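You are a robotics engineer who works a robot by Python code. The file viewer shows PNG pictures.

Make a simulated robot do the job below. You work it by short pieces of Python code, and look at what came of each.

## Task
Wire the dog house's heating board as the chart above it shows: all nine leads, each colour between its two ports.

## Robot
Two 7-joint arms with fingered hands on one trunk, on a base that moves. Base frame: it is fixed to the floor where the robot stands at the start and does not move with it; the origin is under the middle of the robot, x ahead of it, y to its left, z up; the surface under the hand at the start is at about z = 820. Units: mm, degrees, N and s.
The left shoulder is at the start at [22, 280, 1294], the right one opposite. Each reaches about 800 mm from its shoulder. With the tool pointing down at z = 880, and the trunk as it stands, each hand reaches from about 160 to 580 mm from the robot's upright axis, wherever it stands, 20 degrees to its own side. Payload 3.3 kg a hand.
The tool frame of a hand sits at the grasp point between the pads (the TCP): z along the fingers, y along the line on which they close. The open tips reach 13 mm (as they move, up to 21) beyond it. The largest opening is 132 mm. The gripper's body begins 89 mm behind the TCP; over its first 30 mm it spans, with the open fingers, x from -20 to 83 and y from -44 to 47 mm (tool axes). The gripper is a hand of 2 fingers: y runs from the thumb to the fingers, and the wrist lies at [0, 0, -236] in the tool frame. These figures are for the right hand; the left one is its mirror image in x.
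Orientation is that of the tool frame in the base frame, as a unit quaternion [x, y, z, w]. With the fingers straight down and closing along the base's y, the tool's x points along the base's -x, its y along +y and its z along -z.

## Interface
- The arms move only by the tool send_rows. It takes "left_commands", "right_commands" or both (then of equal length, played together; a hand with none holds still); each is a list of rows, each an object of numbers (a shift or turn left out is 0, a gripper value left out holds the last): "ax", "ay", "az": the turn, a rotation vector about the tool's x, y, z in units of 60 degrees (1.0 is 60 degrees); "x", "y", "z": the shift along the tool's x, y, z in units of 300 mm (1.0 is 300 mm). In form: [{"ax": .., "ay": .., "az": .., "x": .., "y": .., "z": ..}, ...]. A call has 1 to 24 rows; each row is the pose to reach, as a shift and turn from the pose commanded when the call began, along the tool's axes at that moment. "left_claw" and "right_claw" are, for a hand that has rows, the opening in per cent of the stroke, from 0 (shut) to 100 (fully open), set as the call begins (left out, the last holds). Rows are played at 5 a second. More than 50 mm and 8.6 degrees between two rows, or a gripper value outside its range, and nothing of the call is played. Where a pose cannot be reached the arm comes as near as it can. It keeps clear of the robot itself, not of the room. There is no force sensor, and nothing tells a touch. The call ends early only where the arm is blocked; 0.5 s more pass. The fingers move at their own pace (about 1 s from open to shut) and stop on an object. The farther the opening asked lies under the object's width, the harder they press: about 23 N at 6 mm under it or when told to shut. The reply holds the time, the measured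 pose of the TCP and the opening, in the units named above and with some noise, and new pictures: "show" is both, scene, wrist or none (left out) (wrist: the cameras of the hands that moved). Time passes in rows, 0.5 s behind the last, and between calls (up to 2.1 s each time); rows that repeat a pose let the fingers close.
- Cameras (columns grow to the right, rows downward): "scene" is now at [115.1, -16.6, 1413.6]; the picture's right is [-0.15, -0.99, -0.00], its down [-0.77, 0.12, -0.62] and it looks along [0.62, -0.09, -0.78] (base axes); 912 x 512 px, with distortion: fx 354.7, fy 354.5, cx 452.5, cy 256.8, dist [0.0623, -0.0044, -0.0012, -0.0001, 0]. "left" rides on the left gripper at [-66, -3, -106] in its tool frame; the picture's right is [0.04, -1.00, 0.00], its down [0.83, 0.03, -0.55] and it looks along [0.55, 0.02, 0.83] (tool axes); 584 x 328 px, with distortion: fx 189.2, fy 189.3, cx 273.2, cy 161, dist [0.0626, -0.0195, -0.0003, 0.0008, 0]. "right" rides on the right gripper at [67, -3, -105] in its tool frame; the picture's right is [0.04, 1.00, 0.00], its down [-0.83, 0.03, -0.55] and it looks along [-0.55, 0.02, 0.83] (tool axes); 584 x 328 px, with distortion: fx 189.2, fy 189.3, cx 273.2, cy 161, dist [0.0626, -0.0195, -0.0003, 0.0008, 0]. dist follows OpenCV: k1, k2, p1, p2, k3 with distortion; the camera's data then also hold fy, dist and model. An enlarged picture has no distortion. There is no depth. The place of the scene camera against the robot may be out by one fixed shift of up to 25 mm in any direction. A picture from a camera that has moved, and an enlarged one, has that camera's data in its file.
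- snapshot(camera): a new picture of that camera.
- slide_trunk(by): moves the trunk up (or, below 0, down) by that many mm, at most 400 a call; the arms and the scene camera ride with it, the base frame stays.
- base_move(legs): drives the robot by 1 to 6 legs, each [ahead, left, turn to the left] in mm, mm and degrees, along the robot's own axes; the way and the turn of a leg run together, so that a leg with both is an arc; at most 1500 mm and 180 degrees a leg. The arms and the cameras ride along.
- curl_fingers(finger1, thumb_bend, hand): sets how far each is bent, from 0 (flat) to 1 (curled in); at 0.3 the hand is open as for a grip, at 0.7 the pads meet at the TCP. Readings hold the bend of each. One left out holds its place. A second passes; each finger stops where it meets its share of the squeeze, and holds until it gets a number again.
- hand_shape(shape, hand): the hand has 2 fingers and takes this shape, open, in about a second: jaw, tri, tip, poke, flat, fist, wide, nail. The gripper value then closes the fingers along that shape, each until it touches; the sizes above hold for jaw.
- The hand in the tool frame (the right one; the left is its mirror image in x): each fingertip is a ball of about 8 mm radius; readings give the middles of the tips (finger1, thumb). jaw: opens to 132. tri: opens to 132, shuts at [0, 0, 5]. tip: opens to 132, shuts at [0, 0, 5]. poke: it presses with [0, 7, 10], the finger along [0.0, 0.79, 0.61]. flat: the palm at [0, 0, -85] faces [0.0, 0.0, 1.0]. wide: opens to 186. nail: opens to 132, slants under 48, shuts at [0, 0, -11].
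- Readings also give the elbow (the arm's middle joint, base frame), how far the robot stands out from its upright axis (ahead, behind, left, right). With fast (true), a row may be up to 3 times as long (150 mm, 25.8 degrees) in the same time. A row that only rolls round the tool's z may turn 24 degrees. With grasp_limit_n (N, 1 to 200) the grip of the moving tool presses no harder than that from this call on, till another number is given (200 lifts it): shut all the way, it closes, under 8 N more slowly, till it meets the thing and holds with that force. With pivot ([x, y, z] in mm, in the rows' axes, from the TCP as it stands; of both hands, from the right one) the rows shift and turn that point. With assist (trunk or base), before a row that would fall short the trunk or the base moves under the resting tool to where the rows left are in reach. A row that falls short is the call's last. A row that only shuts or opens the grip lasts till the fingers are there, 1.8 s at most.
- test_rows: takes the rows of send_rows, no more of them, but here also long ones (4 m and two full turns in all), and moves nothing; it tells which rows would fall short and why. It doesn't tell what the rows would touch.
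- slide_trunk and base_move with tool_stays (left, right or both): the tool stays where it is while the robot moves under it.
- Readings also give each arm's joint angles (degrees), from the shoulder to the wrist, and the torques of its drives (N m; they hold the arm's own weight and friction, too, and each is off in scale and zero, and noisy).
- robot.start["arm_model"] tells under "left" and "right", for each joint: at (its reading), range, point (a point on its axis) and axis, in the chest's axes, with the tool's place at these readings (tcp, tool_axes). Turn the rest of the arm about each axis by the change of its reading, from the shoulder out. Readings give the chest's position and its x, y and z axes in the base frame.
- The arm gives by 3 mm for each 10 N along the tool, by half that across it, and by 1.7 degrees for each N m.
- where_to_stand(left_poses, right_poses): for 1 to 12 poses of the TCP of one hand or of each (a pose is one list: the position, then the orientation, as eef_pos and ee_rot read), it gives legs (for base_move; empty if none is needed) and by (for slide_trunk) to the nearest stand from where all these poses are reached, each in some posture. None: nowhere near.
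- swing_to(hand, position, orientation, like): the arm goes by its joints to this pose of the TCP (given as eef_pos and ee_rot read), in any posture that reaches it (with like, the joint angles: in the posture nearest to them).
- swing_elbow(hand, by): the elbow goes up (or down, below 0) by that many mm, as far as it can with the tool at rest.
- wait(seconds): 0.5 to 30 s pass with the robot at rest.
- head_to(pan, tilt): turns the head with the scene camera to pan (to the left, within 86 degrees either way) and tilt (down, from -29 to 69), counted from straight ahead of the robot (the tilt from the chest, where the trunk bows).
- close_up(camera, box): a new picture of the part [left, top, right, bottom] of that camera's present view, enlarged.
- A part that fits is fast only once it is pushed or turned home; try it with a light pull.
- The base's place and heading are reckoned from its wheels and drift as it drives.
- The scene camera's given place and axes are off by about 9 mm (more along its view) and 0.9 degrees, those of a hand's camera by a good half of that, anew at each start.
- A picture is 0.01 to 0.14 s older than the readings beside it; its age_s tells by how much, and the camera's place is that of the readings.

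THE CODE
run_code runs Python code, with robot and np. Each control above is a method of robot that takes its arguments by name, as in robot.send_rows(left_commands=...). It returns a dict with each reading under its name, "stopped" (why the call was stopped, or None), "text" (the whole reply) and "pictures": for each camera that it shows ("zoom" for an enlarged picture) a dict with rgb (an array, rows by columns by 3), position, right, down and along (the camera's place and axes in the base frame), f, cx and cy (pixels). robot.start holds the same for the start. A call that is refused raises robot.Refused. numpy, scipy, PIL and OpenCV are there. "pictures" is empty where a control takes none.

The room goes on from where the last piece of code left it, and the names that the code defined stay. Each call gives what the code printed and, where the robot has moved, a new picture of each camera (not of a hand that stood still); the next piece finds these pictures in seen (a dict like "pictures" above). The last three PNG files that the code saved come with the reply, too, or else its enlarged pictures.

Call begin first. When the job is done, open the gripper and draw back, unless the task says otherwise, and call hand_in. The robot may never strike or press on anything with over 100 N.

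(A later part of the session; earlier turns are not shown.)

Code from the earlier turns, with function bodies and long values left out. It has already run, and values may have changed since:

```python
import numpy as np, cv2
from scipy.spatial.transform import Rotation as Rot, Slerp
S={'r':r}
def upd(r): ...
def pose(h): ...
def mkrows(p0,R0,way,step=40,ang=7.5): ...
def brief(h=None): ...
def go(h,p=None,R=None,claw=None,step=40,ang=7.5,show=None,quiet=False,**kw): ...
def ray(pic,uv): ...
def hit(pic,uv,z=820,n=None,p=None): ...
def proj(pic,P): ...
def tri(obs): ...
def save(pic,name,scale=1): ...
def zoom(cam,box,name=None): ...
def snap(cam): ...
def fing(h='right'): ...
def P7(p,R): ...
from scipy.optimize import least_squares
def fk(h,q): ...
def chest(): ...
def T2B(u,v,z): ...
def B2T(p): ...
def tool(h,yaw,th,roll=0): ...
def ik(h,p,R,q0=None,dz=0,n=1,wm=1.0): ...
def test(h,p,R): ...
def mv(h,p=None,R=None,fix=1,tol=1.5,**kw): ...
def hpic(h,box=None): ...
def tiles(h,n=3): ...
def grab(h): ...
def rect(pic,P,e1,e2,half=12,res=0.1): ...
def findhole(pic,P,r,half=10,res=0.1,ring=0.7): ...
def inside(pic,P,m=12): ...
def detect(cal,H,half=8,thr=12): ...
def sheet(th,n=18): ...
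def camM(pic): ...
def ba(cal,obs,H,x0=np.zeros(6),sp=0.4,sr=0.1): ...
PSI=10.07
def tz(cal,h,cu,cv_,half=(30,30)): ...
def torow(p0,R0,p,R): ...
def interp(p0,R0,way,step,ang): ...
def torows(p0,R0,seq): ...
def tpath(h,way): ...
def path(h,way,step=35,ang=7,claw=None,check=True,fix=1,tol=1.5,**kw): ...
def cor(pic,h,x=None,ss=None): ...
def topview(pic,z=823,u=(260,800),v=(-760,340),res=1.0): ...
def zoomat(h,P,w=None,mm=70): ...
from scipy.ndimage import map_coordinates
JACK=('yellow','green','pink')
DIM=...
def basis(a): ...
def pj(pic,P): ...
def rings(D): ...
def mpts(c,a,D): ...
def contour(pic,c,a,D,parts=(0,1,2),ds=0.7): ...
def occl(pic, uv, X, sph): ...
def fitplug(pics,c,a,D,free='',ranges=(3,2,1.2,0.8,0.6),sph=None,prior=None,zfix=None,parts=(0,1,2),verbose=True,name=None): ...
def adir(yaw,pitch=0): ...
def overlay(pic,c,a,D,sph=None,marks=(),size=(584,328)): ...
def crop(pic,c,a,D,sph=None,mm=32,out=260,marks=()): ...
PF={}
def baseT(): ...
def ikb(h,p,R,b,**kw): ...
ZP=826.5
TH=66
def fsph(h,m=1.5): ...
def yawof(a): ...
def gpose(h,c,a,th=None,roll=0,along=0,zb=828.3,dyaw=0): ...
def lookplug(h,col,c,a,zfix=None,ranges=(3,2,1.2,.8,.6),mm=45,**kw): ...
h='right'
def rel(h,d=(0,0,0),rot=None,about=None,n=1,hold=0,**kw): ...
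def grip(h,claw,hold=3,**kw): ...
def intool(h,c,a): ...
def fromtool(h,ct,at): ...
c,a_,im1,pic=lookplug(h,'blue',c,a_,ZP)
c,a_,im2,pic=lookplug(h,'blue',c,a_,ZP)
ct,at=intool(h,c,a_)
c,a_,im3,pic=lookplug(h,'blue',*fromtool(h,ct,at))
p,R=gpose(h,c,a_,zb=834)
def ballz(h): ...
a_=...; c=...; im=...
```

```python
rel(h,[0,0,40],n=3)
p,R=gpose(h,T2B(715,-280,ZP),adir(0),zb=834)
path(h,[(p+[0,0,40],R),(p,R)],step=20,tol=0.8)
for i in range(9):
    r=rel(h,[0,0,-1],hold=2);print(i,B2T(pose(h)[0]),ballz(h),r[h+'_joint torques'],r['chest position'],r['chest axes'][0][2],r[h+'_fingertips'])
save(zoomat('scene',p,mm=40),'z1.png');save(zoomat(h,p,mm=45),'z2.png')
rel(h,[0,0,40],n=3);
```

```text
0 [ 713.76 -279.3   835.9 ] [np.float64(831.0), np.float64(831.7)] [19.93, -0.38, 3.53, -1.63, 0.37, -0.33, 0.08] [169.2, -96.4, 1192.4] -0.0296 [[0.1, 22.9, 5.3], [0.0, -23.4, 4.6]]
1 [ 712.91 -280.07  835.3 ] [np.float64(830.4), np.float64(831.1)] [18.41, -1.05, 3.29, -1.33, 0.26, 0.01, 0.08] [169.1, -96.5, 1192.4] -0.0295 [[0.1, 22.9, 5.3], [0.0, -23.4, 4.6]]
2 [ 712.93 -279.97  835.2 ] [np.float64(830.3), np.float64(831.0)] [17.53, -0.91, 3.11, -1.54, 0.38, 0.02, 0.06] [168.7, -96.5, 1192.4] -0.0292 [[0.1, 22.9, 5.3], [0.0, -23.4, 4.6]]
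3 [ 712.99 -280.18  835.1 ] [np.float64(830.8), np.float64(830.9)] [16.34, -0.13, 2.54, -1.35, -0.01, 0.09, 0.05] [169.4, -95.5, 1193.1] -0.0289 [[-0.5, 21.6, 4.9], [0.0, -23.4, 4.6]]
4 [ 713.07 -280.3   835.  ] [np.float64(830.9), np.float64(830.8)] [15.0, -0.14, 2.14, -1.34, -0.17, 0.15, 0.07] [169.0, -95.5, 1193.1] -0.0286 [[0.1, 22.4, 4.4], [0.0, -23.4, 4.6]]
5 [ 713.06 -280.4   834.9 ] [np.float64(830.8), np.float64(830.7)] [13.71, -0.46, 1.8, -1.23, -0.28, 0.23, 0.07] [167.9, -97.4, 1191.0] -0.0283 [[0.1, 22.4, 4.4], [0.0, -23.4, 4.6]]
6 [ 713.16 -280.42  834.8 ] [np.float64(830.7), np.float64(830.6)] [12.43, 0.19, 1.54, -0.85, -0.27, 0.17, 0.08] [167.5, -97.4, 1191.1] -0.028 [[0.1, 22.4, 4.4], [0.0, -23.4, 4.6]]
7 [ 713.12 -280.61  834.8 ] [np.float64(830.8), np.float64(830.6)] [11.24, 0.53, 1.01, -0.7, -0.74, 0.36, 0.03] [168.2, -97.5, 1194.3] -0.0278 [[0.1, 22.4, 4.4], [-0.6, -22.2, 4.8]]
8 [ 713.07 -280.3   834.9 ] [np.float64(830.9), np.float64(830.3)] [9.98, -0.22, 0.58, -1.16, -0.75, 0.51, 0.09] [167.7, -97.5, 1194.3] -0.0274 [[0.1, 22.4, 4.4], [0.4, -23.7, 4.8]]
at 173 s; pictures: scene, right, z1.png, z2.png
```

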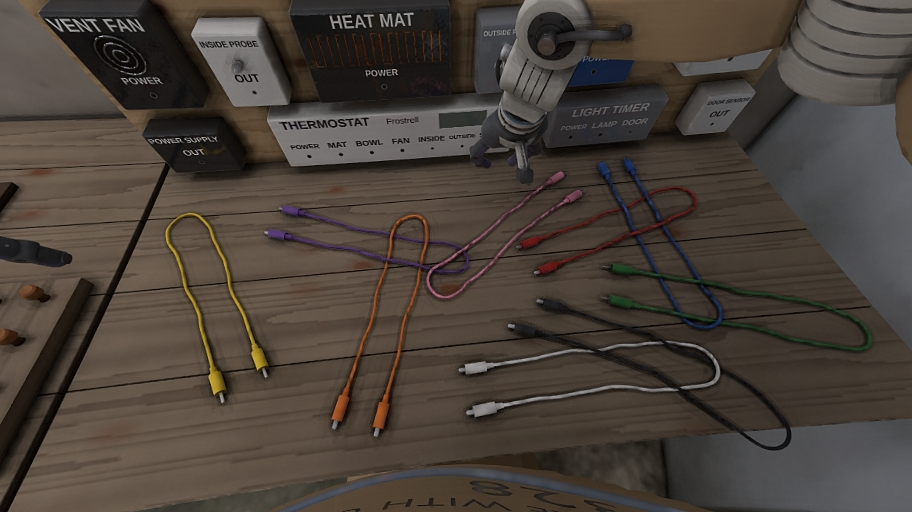

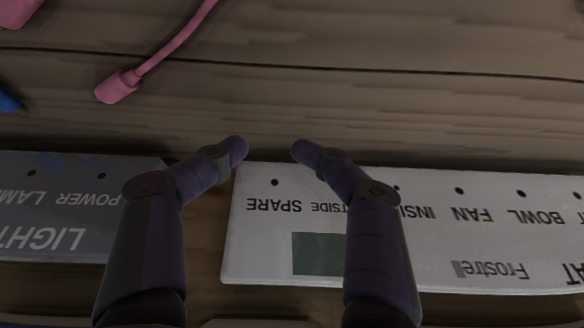

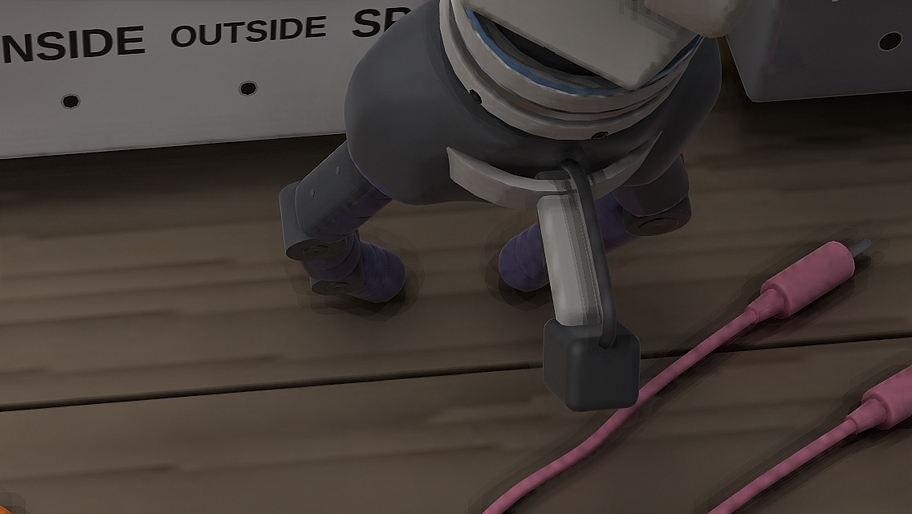

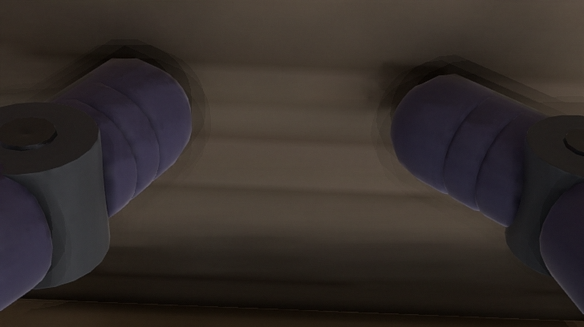

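```python
def approach(h,col,c,a,zb=830.3,op=19,th=None,tipz=5,along=0,via=(),hov=22):
    def gp(c,a):
        R=tool(h,PSI+yawof(a),th or TH);b=np.array(c)+along*a;b[2]=zb
        return b-tipz*R.apply([0,0,1]),R
    p,R=gp(c,a)
    path(h,list(via)+[(p+[0,0,55],R),(p+[0,0,hov],R)],claw=op,fix=0)
    rel(h,hold=1)
    c,a,im,pic=lookplug(h,col,c,a,ZP)
    p,R=gp(c,a)
    p0,R0=pose(h);rel(h,p+[0,0,5]-p0,R*R0.inv(),n=3,hold=1)
    p0,R0=pose(h);rel(h,p-p0,R*R0.inv(),n=2,hold=1)
    c,a,im,pic=lookplug(h,col,c,a,ZP);print('in tool',intool(h,c,a),'err',pose(h)[0]-p)
    return c,a,im
c,a_,im1=approach(h,'blue',c,a_);fing()
grip(h,0,hold=5,grasp_limit_n=6);fing()
c,a_,im2,pic=lookplug(h,'blue',c,a_,ZP);ct,at=intool(h,c,a_);print(ct,at)
rel(h,[0,0,25],n=4,hold=1);fing()
im3=zoomat(h,fromtool(h,ct,at)[0],mm=45)['rgb']
upd(robot.wait(seconds=5));fing()
im4=zoomat(h,fromtool(h,ct,at)[0],mm=45)['rgb']
def rs(im):return cv2.resize(im,(584,328))
def grid(ims,n=2):return sheet([rs(i) for i in ims],n)
save(grid([im1,im2,im3,im4]),'z1.png')
save(zoomat('scene',c),'z2.png')
```

```text
fit c [ 710.42 -480.99  826.49] yaw 1.1 pitch -0.1 {} n 108 inl 0.93
fit c [ 710.7  -480.89  826.49] yaw 1.4 pitch 0.0 {} n 94 inl 0.91
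in tool (array([0.82, 0.97, 9.17]), array([-0.91,  0.  ,  0.41])) err [-0.48 -1.04  0.33]
jaw w 25.9 tips [[0.4, 19.2, 4.4], [-0.8, -22.0, 4.5]] bend [0.63, 0.62]
jaw w 10.0 tips [[0.3, 10.3, 4.9], [-0.7, -13.7, 4.2]] bend [0.69, 0.66]
fit c [ 711.81 -481.48  826.51] yaw 1.2 pitch 0.0 {} n 54 inl 0.78
[ 1.25 -0.2   8.53] [-0.91 -0.    0.41]
jaw w 9.3 tips [[0.3, 10.3, 4.8], [-0.7, -14.1, 3.9]] bend [0.68, 0.66]
jaw w 9.3 tips [[0.3, 10.3, 4.8], [-0.7, -14.1, 3.9]] bend [0.68, 0.66]
at 186 s; pictures: scene, right, z1.png, z2.png
```

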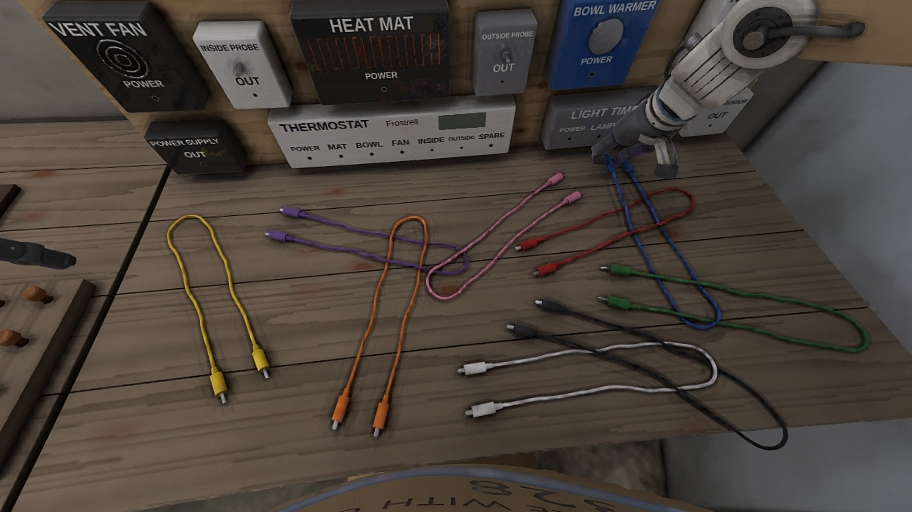

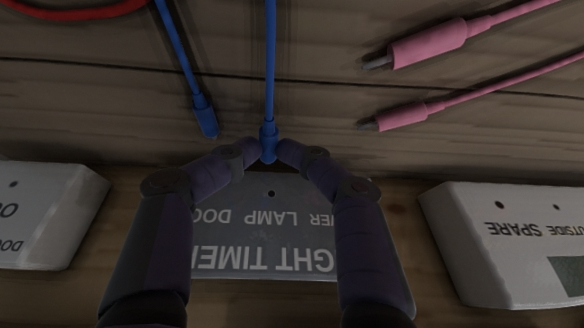

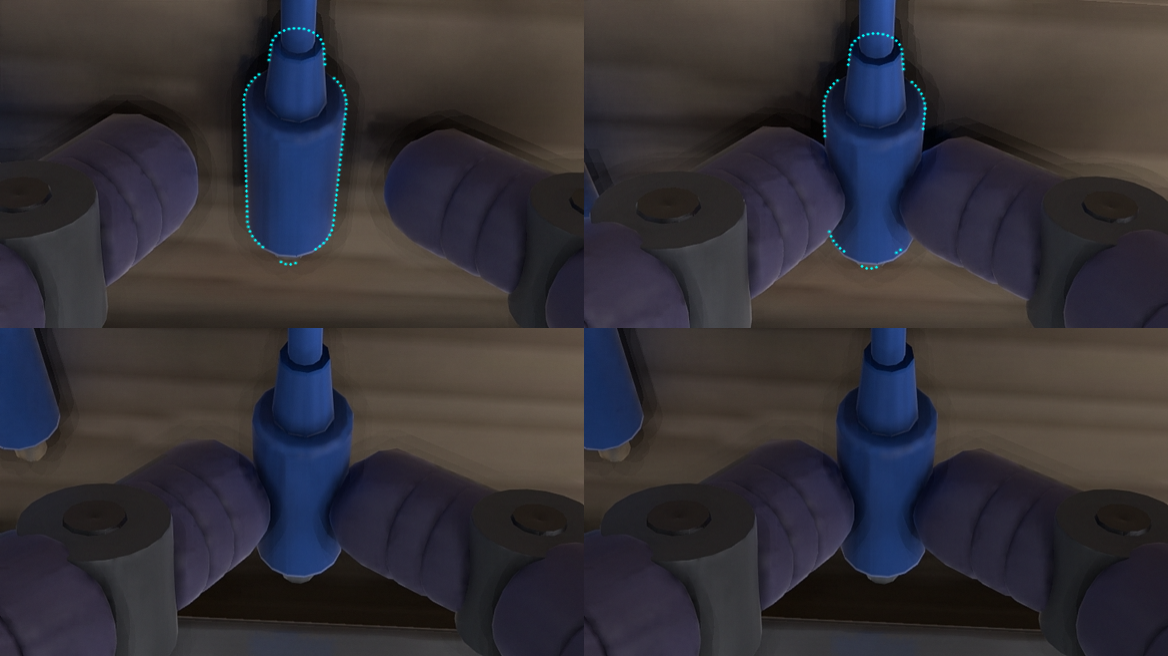

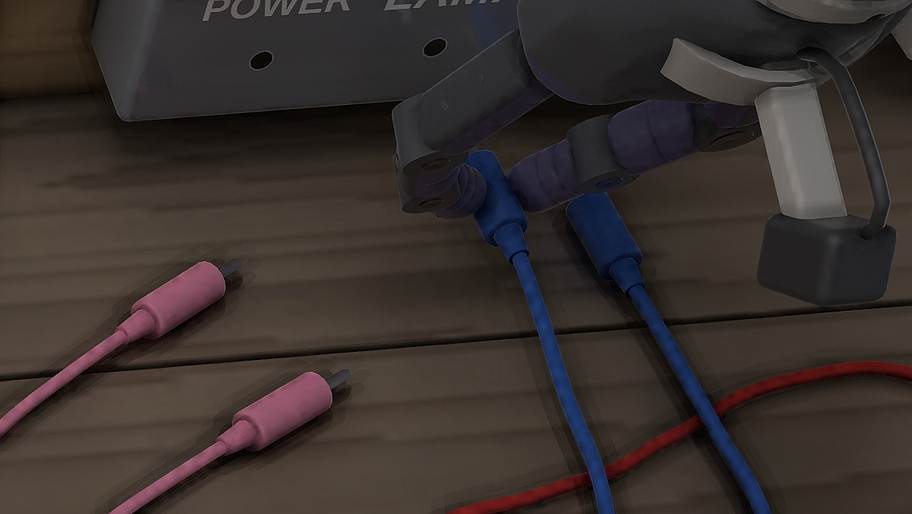

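```python
for c_ in DIM:DIM[c_].update(Lr=9.,r1=3.8,r2=3.0,ch=.7,tp=1.5,tr=.7)
def rings(D):
    h=D['L']/2;R=D['R'];ch=D['ch']
    return [[(-h,R-ch),(-h+ch,R),(h-ch,R),(h,R-ch)],[(h,D['rp']),(h+D['Lp']-D['tp'],D['rp']),(h+D['Lp'],D['rp']-D['tr'])],[(-h-D['Lr'],D['r2']),(-h,D['r1'])]]
ims=[]
for col,i,hh in (('pink',0,'right'),('white',0,'scene'),('orange',0,'scene'),('green',0,'scene')):
    c_,a2=PF[col,i];p=zoomat(hh,c_,mm=40)
    c_,a2,D=fitplug([p],c_,a2,DIM[col],free='R L Lp rp Lr r1 r2 ch tp tr',zfix=ZP,ranges=(2,1,.6,.4));ims.append(crop(p,c_,a2,D,out=580))
save(sheet(ims,2),'z1.png')
c,a_=fromtool(h,ct,at)
ph=zoomat(h,c,mm=45);ps=zoomat('scene',c);sph=fsph(h)
for pics in ([ph],[ph,ps]):
    c2,a2,_=fitplug(pics,c,a_,DIM['blue'],sph=sph,parts=(0,1));print(intool(h,c2,a2))
save(grid([overlay(p,c2,a2,DIM['blue'],sph) for p in (ph,ps)]),'z2.png')
```

```text
fit c [ 701.31 -388.12  826.5 ] yaw -58.9 pitch -0.0 {'R': 6.46, 'L': 27.81, 'Lp': 13.4, 'rp': 1.63, 'Lr': 9.91, 'r1': 3.95, 'r2': 2.92, 'ch': 0.56, 'tp': 2.47, 'tr': 1.19} n 183 inl 0.98
fit c [ 377.08 -192.88  826.5 ] yaw 93.1 pitch -0.0 {'R': 6.46, 'L': 27.82, 'Lp': 8.88, 'rp': 2.68, 'Lr': 10.16, 'r1': 4.0, 'r2': 2.95, 'ch': 0.36, 'tp': 1.45, 'tr': 1.46} n 154 inl 0.99
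fit c [347.65 -19.67 826.5 ] yaw 163.8 pitch -0.0 {'R': 6.46, 'L': 27.02, 'Lp': 9.54, 'rp': 2.65, 'Lr': 10.38, 'r1': 4.04, 'r2': 2.94, 'ch': 0.04, 'tp': 1.53, 'tr': 0.95} n 170 inl 1.00
fit c [ 451.19 -415.44  826.5 ] yaw 66.5 pitch -0.0 {'R': 7.89, 'L': 27.06, 'Lp': 12.97, 'rp': 0.0, 'Lr': 8.64, 'r1': 5.12, 'r2': 4.0, 'ch': 0.09, 'tp': 0.32, 'tr': 0.0} n 115 inl 0.98
fit c [ 711.49 -480.9   848.94] yaw 1.1 pitch 1.3 {} n 47 inl 0.85
(array([ 1.82,  0.88, 10.32]), array([-0.92, -0.  ,  0.39]))
fit c [ 710.38 -480.54  851.2 ] yaw 2.7 pitch 3.1 {} n 101 inl 0.78
(array([1.9 , 1.27, 7.81]), array([-0.93,  0.03,  0.36]))
at 186 s; pictures: z1.png, z2.png
```

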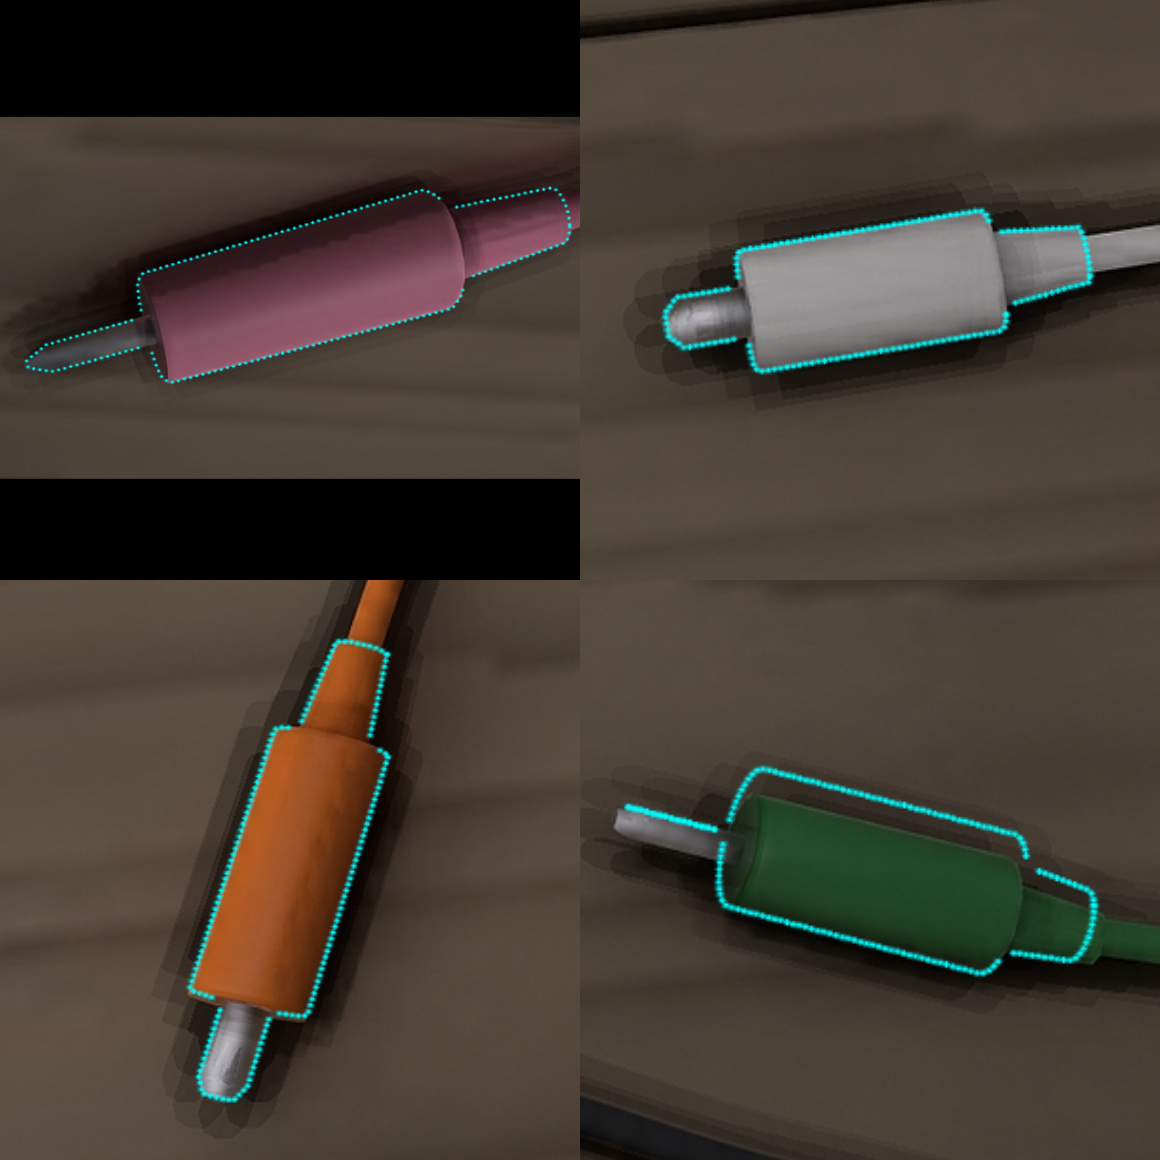

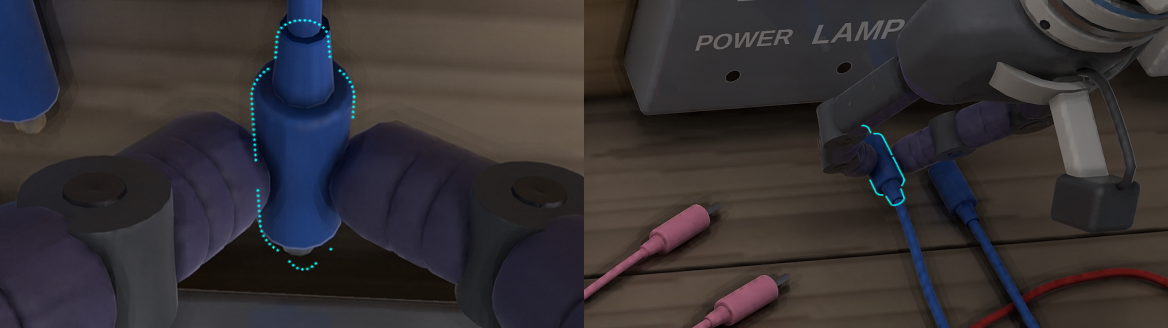

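```python
for c_ in DIM:DIM[c_].update(R=6.46,L=28.,Lr=10.,r1=4.0,r2=2.95,ch=.6,tp=1.6,tr=.8 if c_ in JACK else 1.1,Lp=13.8 if c_ in JACK else 9.3)
c,a_=fromtool(h,ct,at)
c2,a2,_=fitplug([ph],c,a_,DIM['blue'],sph=sph);print(intool(h,c2,a2));im0=overlay(ph,c2,a2,DIM['blue'],sph)
ct,at=intool(h,c2,a2)
path(h,[(T2B(690,-430,900),tool(h,PSI+30,TH)),(T2B(640,-330,920),tool(h,PSI+60,TH)),(T2B(610,-230,920),tool(h,PSI+60,TH))],step=25,ang=6)
fing()
c,a_,im,pic=lookplug(h,'blue',*fromtool(h,ct,at));print(intool(h,c,a_));save(grid([im0,im]),'z1.png')
```

```text
fit c [ 711.49 -480.89  848.98] yaw 1.2 pitch 1.9 {} n 67 inl 0.84
(array([ 1.8 ,  0.89, 10.29]), array([-0.93,  0.  ,  0.38]))
jaw w 8.4 tips [[0.3, 10.3, 4.8], [0.0, -12.6, 4.5]] bend [0.68, 0.66]
fit c [ 611.7  -226.03  907.18] yaw 59.7 pitch 4.1 {} n 62 inl 0.84
(array([ 1.67, -0.08, 13.29]), array([-0.94, -0.  ,  0.34]))
at 191 s; pictures: scene, right, z1.png
```

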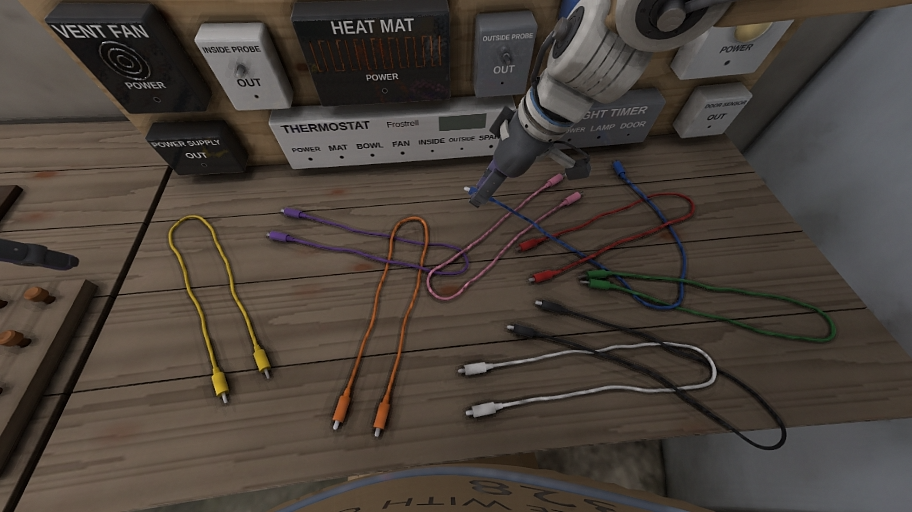

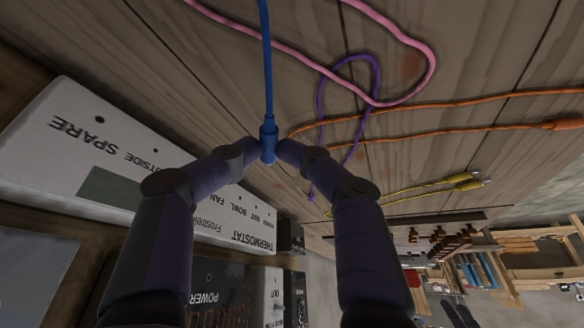

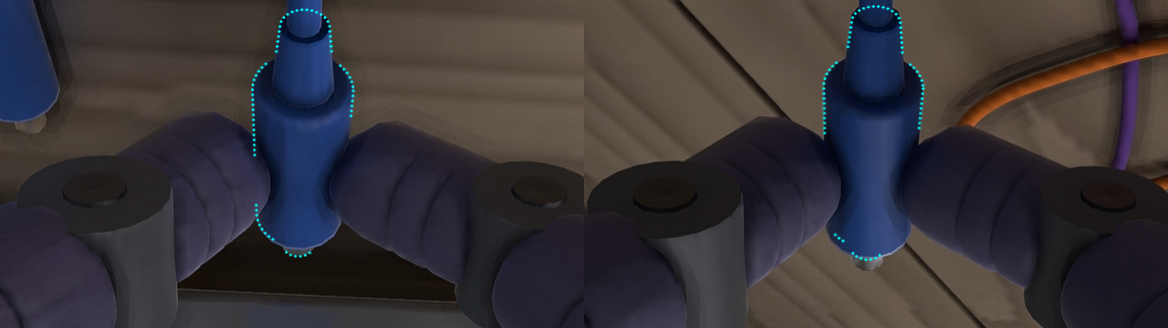

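```python
def feat(im):
    s=im.sum(-1,keepdims=True)+12;return np.concatenate([(im+4)/s,np.log(s)],-1)
def fitplug(pics,c,a,D,free='',ranges=(3,2,1.2,0.8,0.6),sph=None,prior=None,zfix=None,parts=(0,1,2),verbose=True,pinw=0.5,cov=False):
    c=np.array(c,float);a=np.array(a,float);a/=np.linalg.norm(a);D=dict(D);c00,a00=c.copy(),a.copy()
    raws=[cv2.GaussianBlur(p['rgb'].astype(np.float32),(0,0),0.8) for p in pics];ims=[np.sqrt(r)*16 for r in raws]
    for rg in ranges:
        E=[]
        for ip,(pic,im,raw) in enumerate(zip(pics,ims,raws)):
            ct,pxmm=contour(pic,c,a,D,parts,ds=0.5);M=mpts(c,a,D);hh,ww=im.shape[:2]
            vd=pic['position']-c;vd-=a*(vd@a);vd/=np.linalg.norm(vd);sd=np.cross(a,vd)
            sp=[c+s*a+D['R']*(np.cos(t)*vd+np.sin(t)*sd) for s in np.arange(-11,12,2) for t in(-.5,-.25,0,.25,.5)];sp=[X for X in sp if not occl(pic,None,X,sph)] or sp
            q=pj(pic,np.array(sp));col=np.median(feat(np.stack([map_coordinates(raw[...,ch],[q[:,1],q[:,0]],order=1,mode='nearest') for ch in range(3)],1)),0)
            sat=np.linalg.norm(col[:3]-1/3);sig=max(0.025,0.4*sat);sl=1.6 if sat>0.07 else 0.7
            ts=np.arange(-rg-.9,rg+.9,0.05)*pxmm;m=max(2,int(round(max(0.25,1.2/pxmm)/0.05)))
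            for k,i,j,w,uv,n in ct:
                if not(3<uv[0]<ww-3 and 3<uv[1]<hh-3):continue
                if occl(pic,uv,M[k][i]*(1-w)+M[k][j]*w,sph):continue
                q=uv+ts[:,None]*n;pr=np.stack([map_coordinates(im[...,ch],[q[:,1],q[:,0]],order=1,mode='nearest') for ch in range(3)],1)
                d=pr[2*m:]-pr[:-2*m];dm=d.mean(1,keepdims=True);g=np.sqrt((dm[:,0]**2)*0.5+((d-dm)**2).sum(1)*2);tt=ts[m:-m]
                F_=feat((pr/16)**2);pl=np.exp(-.5*(((F_[:,:3]-col[:3])**2).sum(1)/sig**2+((F_[:,3]-col[3])/sl)**2))
                k2=m+4;pp=np.pad(pl,4,mode='edge');pin_,pout=pp[:-2*k2],pp[2*k2:]
                if k!=1:wc=np.clip(pin_-pout,0,1)+(0.0 if sat>0.07 else 0.15*pin_)
                else:wc=(1-pin_)*(1-pout)*.6 if sat>0.07 else np.ones(len(g))*.6
                gw=g*wc*np.exp(-.5*(tt/pxmm/(rg*1.0))**2);b=np.argmax(gw)
                if g[b]<4 or wc[b]<0.1 or b in(0,len(g)-1):continue
                lo,hi=max(b-m,0),b+m+1;wg=np.clip(g[lo:hi]-.7*g[b],0,None);t=(tt[lo:hi]*wg).sum()/wg.sum()
                E.append((ip,k,i,j,w,uv+t*n,n,pxmm,min(g[b]*wc[b],14)/14*(pinw if k==1 else 1)))
        a0,e1,e2=basis(a)
        def unp(x):
            D2=dict(D)
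            for q,kk in enumerate(free.split()):D2[kk]=D[kk]+x[5+q]
            aa=a0+np.radians(x[3])*e1+np.radians(x[4])*e2;return c+x[:3],aa/np.linalg.norm(aa),D2
        if len(E)<8: print('too few edges');return c,a,D
        IP=np.array([e[0] for e in E]);offs=np.r_[0,np.cumsum([len(m) for m in mpts(c,a,D)])]
        I=np.array([offs[e[1]]+e[2] for e in E]);J=np.array([offs[e[1]]+e[3] for e in E]);Wt=np.array([e[4] for e in E])[:,None]
        Q=np.array([e[5] for e in E]);N=np.array([e[6] for e in E]);Sc=np.array([np.sqrt(e[8])/e[7] for e in E])
        def f(x):
            cc,aa,D2=unp(x);M=np.concatenate(mpts(cc,aa,D2));r=np.zeros(len(E))
            for ip,pic in enumerate(pics):
                U=pj(pic,M);s=IP==ip;r[s]=((U[I[s]]*(1-Wt[s])+U[J[s]]*Wt[s]-Q[s])*N[s]).sum(1)*Sc[s]
            r=r/0.25;rho=max(rg/0.25/3,0.8);r=np.sign(r)*rho*np.sqrt(np.log1p((r/rho)**2))
            ex=[(cc-c00)/8,(aa-a00)*3,x[5:]/2]
            if zfix is not None:ex.append([(cc[2]-zfix)/0.05,aa[2]/0.005])
            if prior is not None:ex.append(prior(cc,aa))
            return np.concatenate([r]+[np.atleast_1d(e) for e in ex])
        s=least_squares(f,np.zeros(5+len(free.split())),x_scale=1,max_nfev=20);c,a,D=unp(s.x)
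    r=s.fun[:len(E)]*0.25
    if verbose:print('fit c',B2T(c),'yaw %.1f pitch %.1f'%(yawof(a),np.degrees(np.arcsin(a[2]))),{k:round(float(D[k]),2) for k in free.split()},'n',len(E),'inl %.2f'%np.mean(abs(r)<0.2))
    return c,a,D
def fsph(h,m=0.6):
    p,R=pose(h);out=[]
    for t in S['r'][h+'_fingertips']:
        t=np.array(t,float);t[0]=0;sg=np.sign(t[1])
        for s,r in ((0,8),(.33,8),(.66,8),(1,9),(1.6,9),(2.2,11)):out.append((p+R.apply(t+s*np.array([0,sg*17,-13.])),r+m))
    return out
c,a_,im,pic=lookplug(h,'blue',*fromtool(h,ct,at));print(intool(h,c,a_))
c2,a2,im2,pic2=lookplug('scene','blue',c,a_);print(intool(h,c2,a2))
c3,a3,_=fitplug([pic,pic2],c,a_,DIM['blue'],sph=fsph(h));print(intool(h,c3,a3))
save(grid([im,im2]),'z1.png');save(pic2,'z2.png');zoom('scene',[500,150,860,355],'z3.png');
```

```text
fit c [ 611.79 -226.21  908.26] yaw 59.9 pitch 8.4 {} n 101 inl 0.98
(array([ 1.33, -0.25, 12.25]), array([-0.96, -0.  ,  0.27]))
fit c [ 596.58 -224.24  926.06] yaw 50.8 pitch -3.0 {} n 111 inl 0.67
(array([-0.5 , 13.9 , -6.41]), array([-0.88, -0.16,  0.45]))
fit c [ 611.09 -227.46  909.49] yaw 59.8 pitch 7.3 {} n 207 inl 0.77
(array([ 2.15, -0.27, 10.55]), array([-0.96, -0.  ,  0.29]))
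at 191 s; pictures: z1.png, z2.png, z3.png
```

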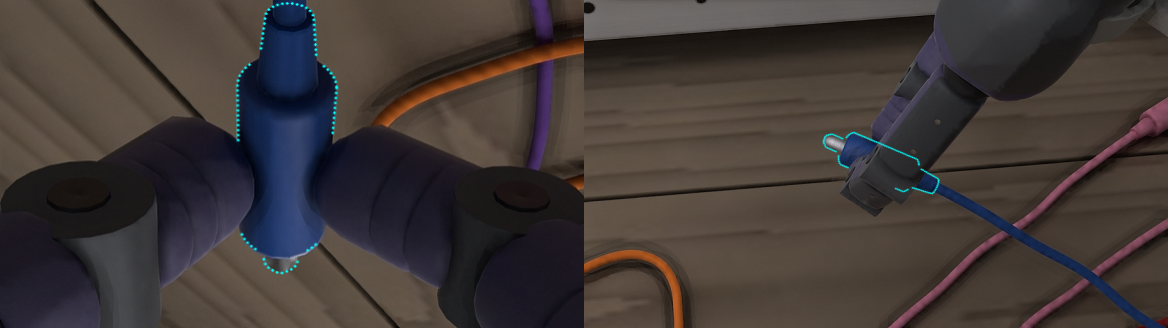

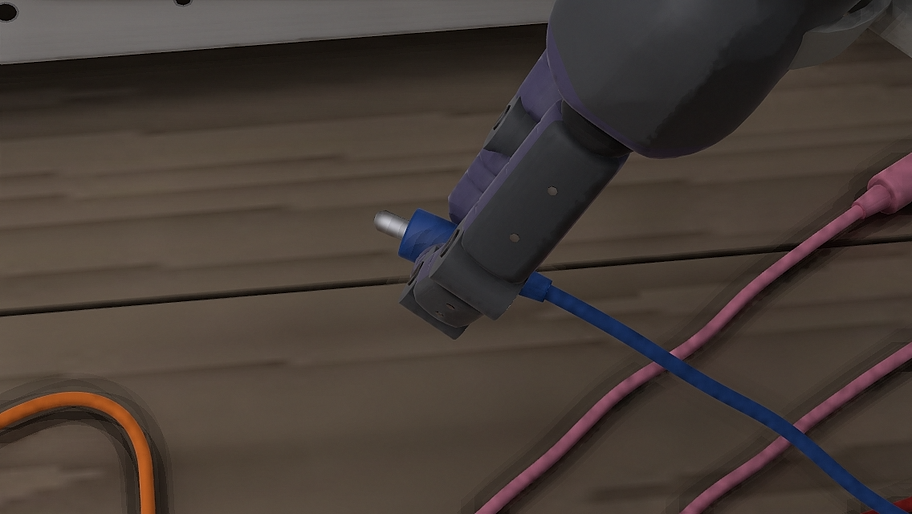

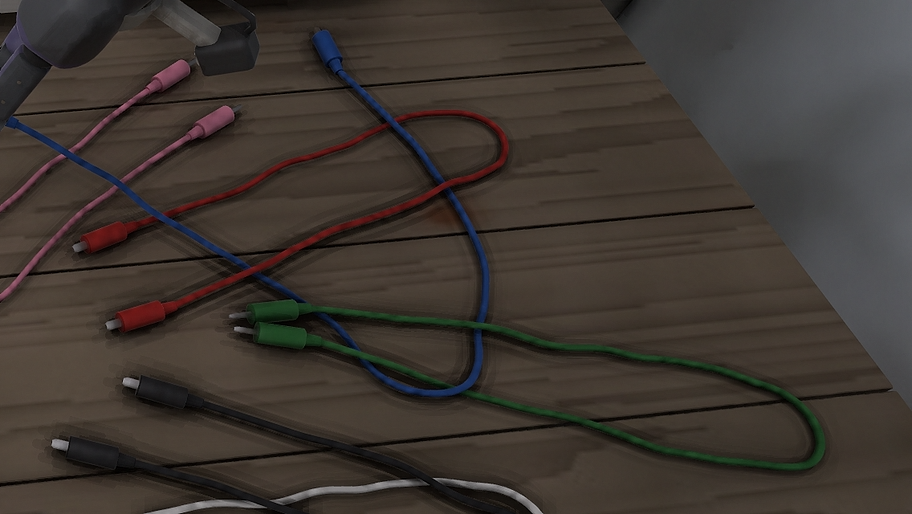

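```python
ct,at=intool(h,c,a_)
path(h,[(T2B(600,-260,900),tool(h,PSI+40,72))],step=20,ang=5)
r=upd(robot.base_move(legs=[[0,0,21]]));print(baseT());fing();brief()
upd(robot.head_to(pan=-25,tilt=56))
c,a_,im,pic=lookplug(h,'blue',*fromtool(h,ct,at));print(intool(h,c,a_));save(im,'z1.png')
```

```text
(np.float64(139.95159746277193), np.float64(-126.41819634695892), 19.23)
jaw w 0.0 tips [[-0.5, 3.5, 4.6], [-0.4, -7.8, 4.4]] bend [0.71, 0.7]
left pos [246.0, 401.9, 1018.3] rot [0.957, 0.26, 0.127, -0.031] w 131.8 J [151.0, 69.1, -126.9, 135.2, -83.3, 14.0, 62.9] elb [-18.0, 423.4, 1292.8]
right pos [623.0, 18.0, 898.8] rot [-0.571, 0.806, 0.089, 0.128] w 0.0 J [106.5, 20.5, -114.9, 97.9, -54.2, 0.4, 36.8] elb [598.9, -261.2, 1254.7]
t 195.1 stopped None chest [167.6, -95.3, 1194.9] xyh [159.9, -100.0, 29.3]
fit c [ 604.2  -114.59  915.36] yaw 51.7 pitch -19.2 {} n 58 inl 0.64
(array([ 19.81,  -0.5 , -23.85]), array([-0.79, -0.14,  0.6 ]))
at 196 s; pictures: scene, right, left, z1.png
```

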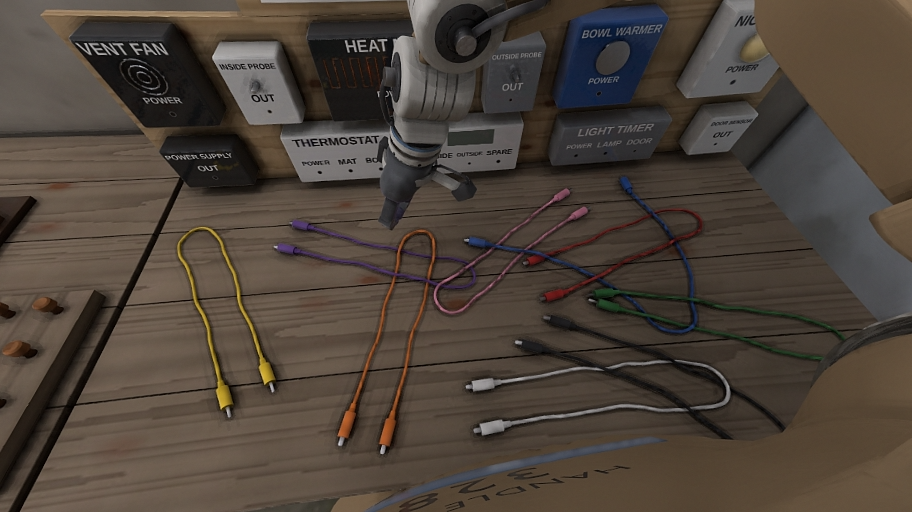

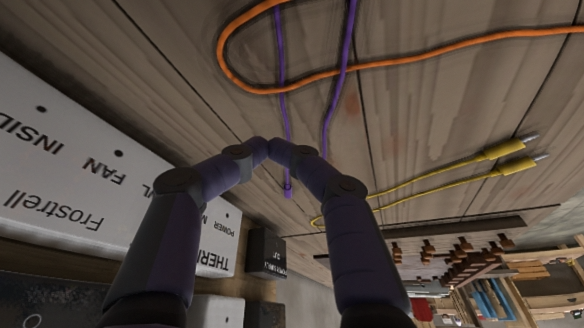

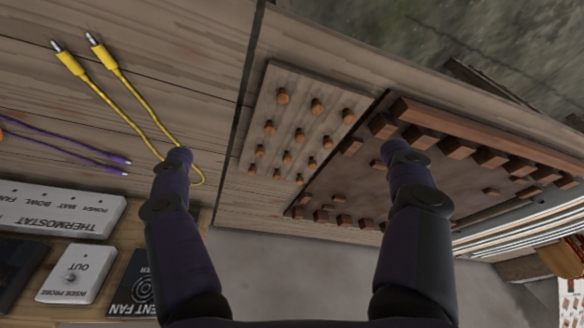

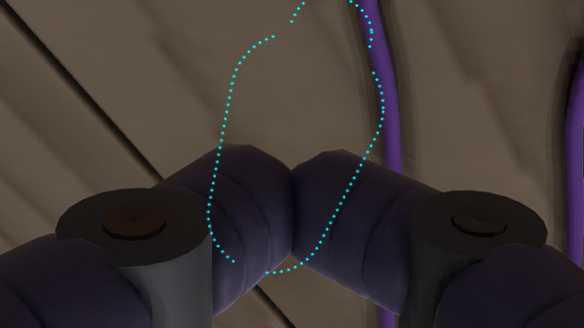

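```python
def findplug(col,u,v,yaw,cam='scene',ranges=(6,4,3,2,1.2,.8,.6)):
    p=zoomat(cam,T2B(u,v,ZP),mm=50);c,a,_=fitplug([p],T2B(u,v,ZP),adir(yaw),DIM[col],zfix=ZP,ranges=ranges);return c,a,crop(p,c,a,DIM[col])
def pix(uv,z=ZP,pic=None):
    return B2T(hit(cor(pic or seen['scene'],'scene'),uv,z))
def pixplug(col,tip,rear,pic=None):
    A,B=pix(tip,pic=pic),pix(rear,pic=pic);d=A-B;m=(A+B)/2;return findplug(col,m[0],m[1],np.degrees(np.arctan2(d[1],d[0])))
grip(h,19)
c,a_,im0=pixplug('blue',(468,241),(487,245));save(im0,'z1.png')
c,a_,im1=approach(h,'blue',c,a_,zb=833,th=90)
for i in range(7):
    r=rel(h,[0,0,-1],hold=2);print(i,B2T(pose(h)[0]),ballz(h),r[h+'_joint torques'])
c,a_,im2,pic=lookplug(h,'blue',c,a_,ZP);print(intool(h,c,a_))
save(grid([im1,im2]),'z2.png');save(zoomat('scene',c,mm=30),'z3.png')
```

```text
fit c [ 609.52 -219.82  826.5 ] yaw 70.0 pitch -0.1 {} n 216 inl 0.92
fit c [ 608.12 -219.94  826.51] yaw 66.5 pitch -0.1 {} n 176 inl 0.92
fit c [ 609.16 -218.11  826.51] yaw 67.0 pitch -0.1 {} n 183 inl 0.81
in tool (array([-1.02, -1.43, 11.89]), array([-1.  ,  0.01,  0.  ])) err [-0.91  1.33  0.4 ]
0 [ 607.44 -218.58  838.6 ] [np.float64(834.2), np.float64(834.0)] [17.16, -0.78, 3.8, -1.15, -0.06, 0.0, 0.07]
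1 [ 606.77 -219.48  838.  ] [np.float64(833.6), np.float64(833.4)] [17.18, -0.9, 3.79, -1.07, -0.06, 0.01, 0.08]
2 [ 606.79 -219.38  838.  ] [np.float64(833.6), np.float64(833.4)] [16.94, -0.74, 3.82, -1.19, -0.07, 0.02, 0.07]
3 [ 606.73 -218.55  836.2 ] [np.float64(831.8), np.float64(831.6)] [17.17, -0.98, 3.75, -0.98, -0.07, -0.01, 0.08]
4 [ 606.52 -218.01  834.8 ] [np.float64(830.4), np.float64(830.2)] [16.42, -1.26, 3.66, -0.83, 0.03, 0.05, 0.09]
5 [ 606.52 -218.01  834.8 ] [np.float64(830.4), np.float64(830.2)] [16.15, -1.02, 3.64, -0.92, 0.09, 0.08, 0.07]
6 [ 606.54 -217.91  834.5 ] [np.float64(830.1), np.float64(830.0)] [14.31, -1.37, 3.26, -1.12, 0.34, -0.01, 0.05]
fit c [ 609.05 -219.6   826.51] yaw 67.0 pitch -0.2 {} n 166 inl 0.89
(array([ 0.53, -2.97,  7.99]), array([-1.  ,  0.01,  0.  ]))
at 207 s; pictures: scene, right, z1.png, z2.png, z3.png
```

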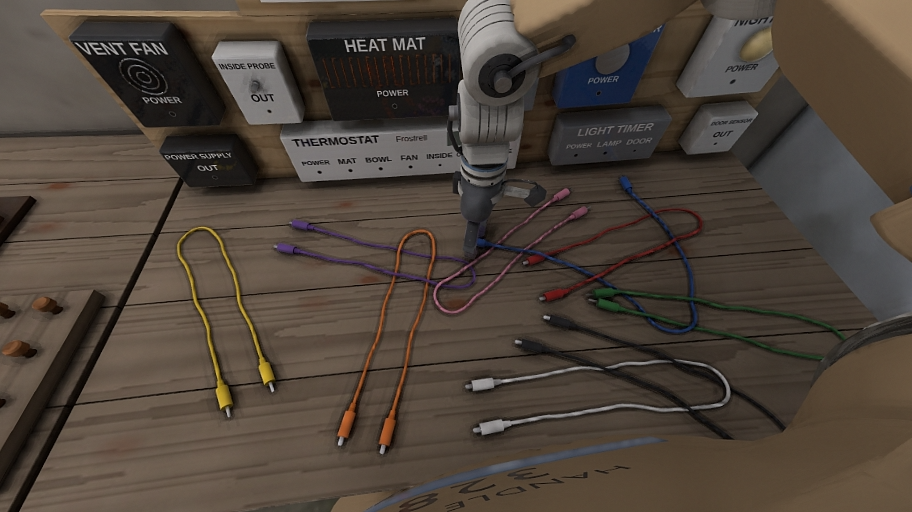

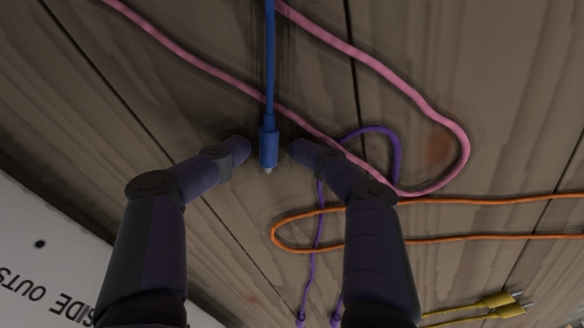

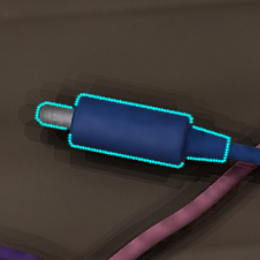

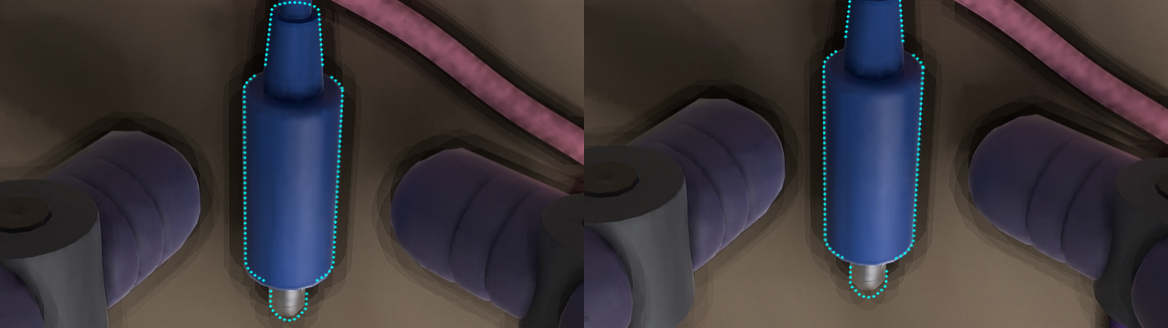

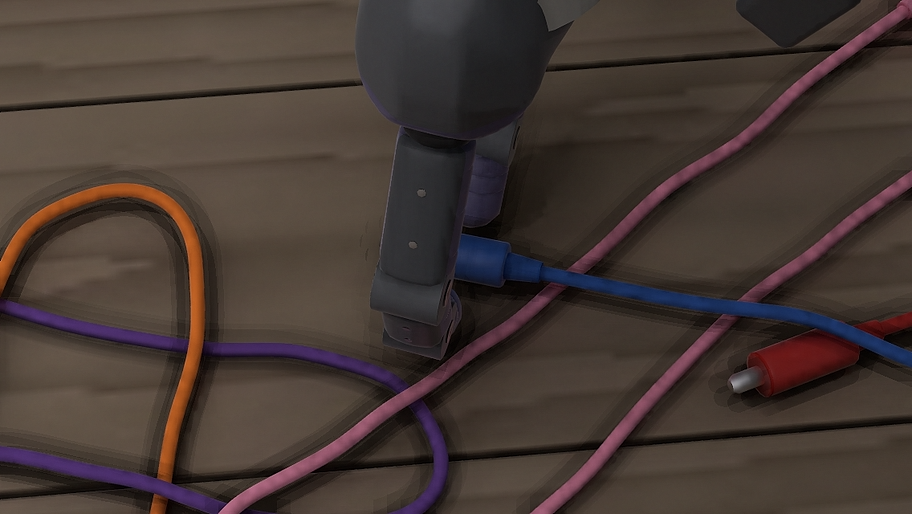

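```python
rel(h,[0,0,-1],hold=1)
grip(h,0,hold=5,grasp_limit_n=6);fing();print(pose(h)[0],S['r'][h+'_joint torques'])
c,a_,im1,pic=lookplug(h,'blue',c,a_,ZP);ct,at=intool(h,c,a_);print(ct,at)
rel(h,[0,0,25],n=4,hold=1);fing()
c,a_,im2,pic=lookplug(h,'blue',*fromtool(h,ct,at));print(intool(h,c,a_))
upd(robot.wait(seconds=5));fing()
c,a_,im3,pic=lookplug(h,'blue',c,a_);print(intool(h,c,a_))
save(grid([im1,im2,im3,zoomat('scene',c,mm=30)['rgb']]),'z1.png')
```

```text
jaw w 11.3 tips [[-0.2, 10.9, 4.9], [-0.1, -13.9, 3.7]] bend [0.68, 0.66]
[ 637.2 -110.2  834.2] [13.77, -1.0, 3.2, 0.57, 0.14, 0.62, 0.09]
fit c [ 608.63 -219.65  826.51] yaw 67.0 pitch -0.1 {} n 121 inl 0.81
[-0.46 -0.33  7.69] [-1.    0.02  0.  ]
jaw w 9.8 tips [[-0.7, 11.7, 4.2], [0.4, -13.5, 5.4]] bend [0.68, 0.67]
fit c [ 607.24 -221.6   848.2 ] yaw 67.0 pitch -4.1 {} n 112 inl 0.97
(array([ 1.08, -0.32,  9.2 ]), array([-1.  ,  0.01,  0.07]))
jaw w 9.8 tips [[-0.7, 11.7, 4.2], [0.4, -13.5, 5.4]] bend [0.68, 0.67]
fit c [ 607.14 -221.52  848.22] yaw 67.0 pitch -3.7 {} n 121 inl 0.98
(array([ 1.05, -0.19,  9.18]), array([-1.  ,  0.02,  0.07]))
at 217 s; pictures: scene, right, z1.png
```

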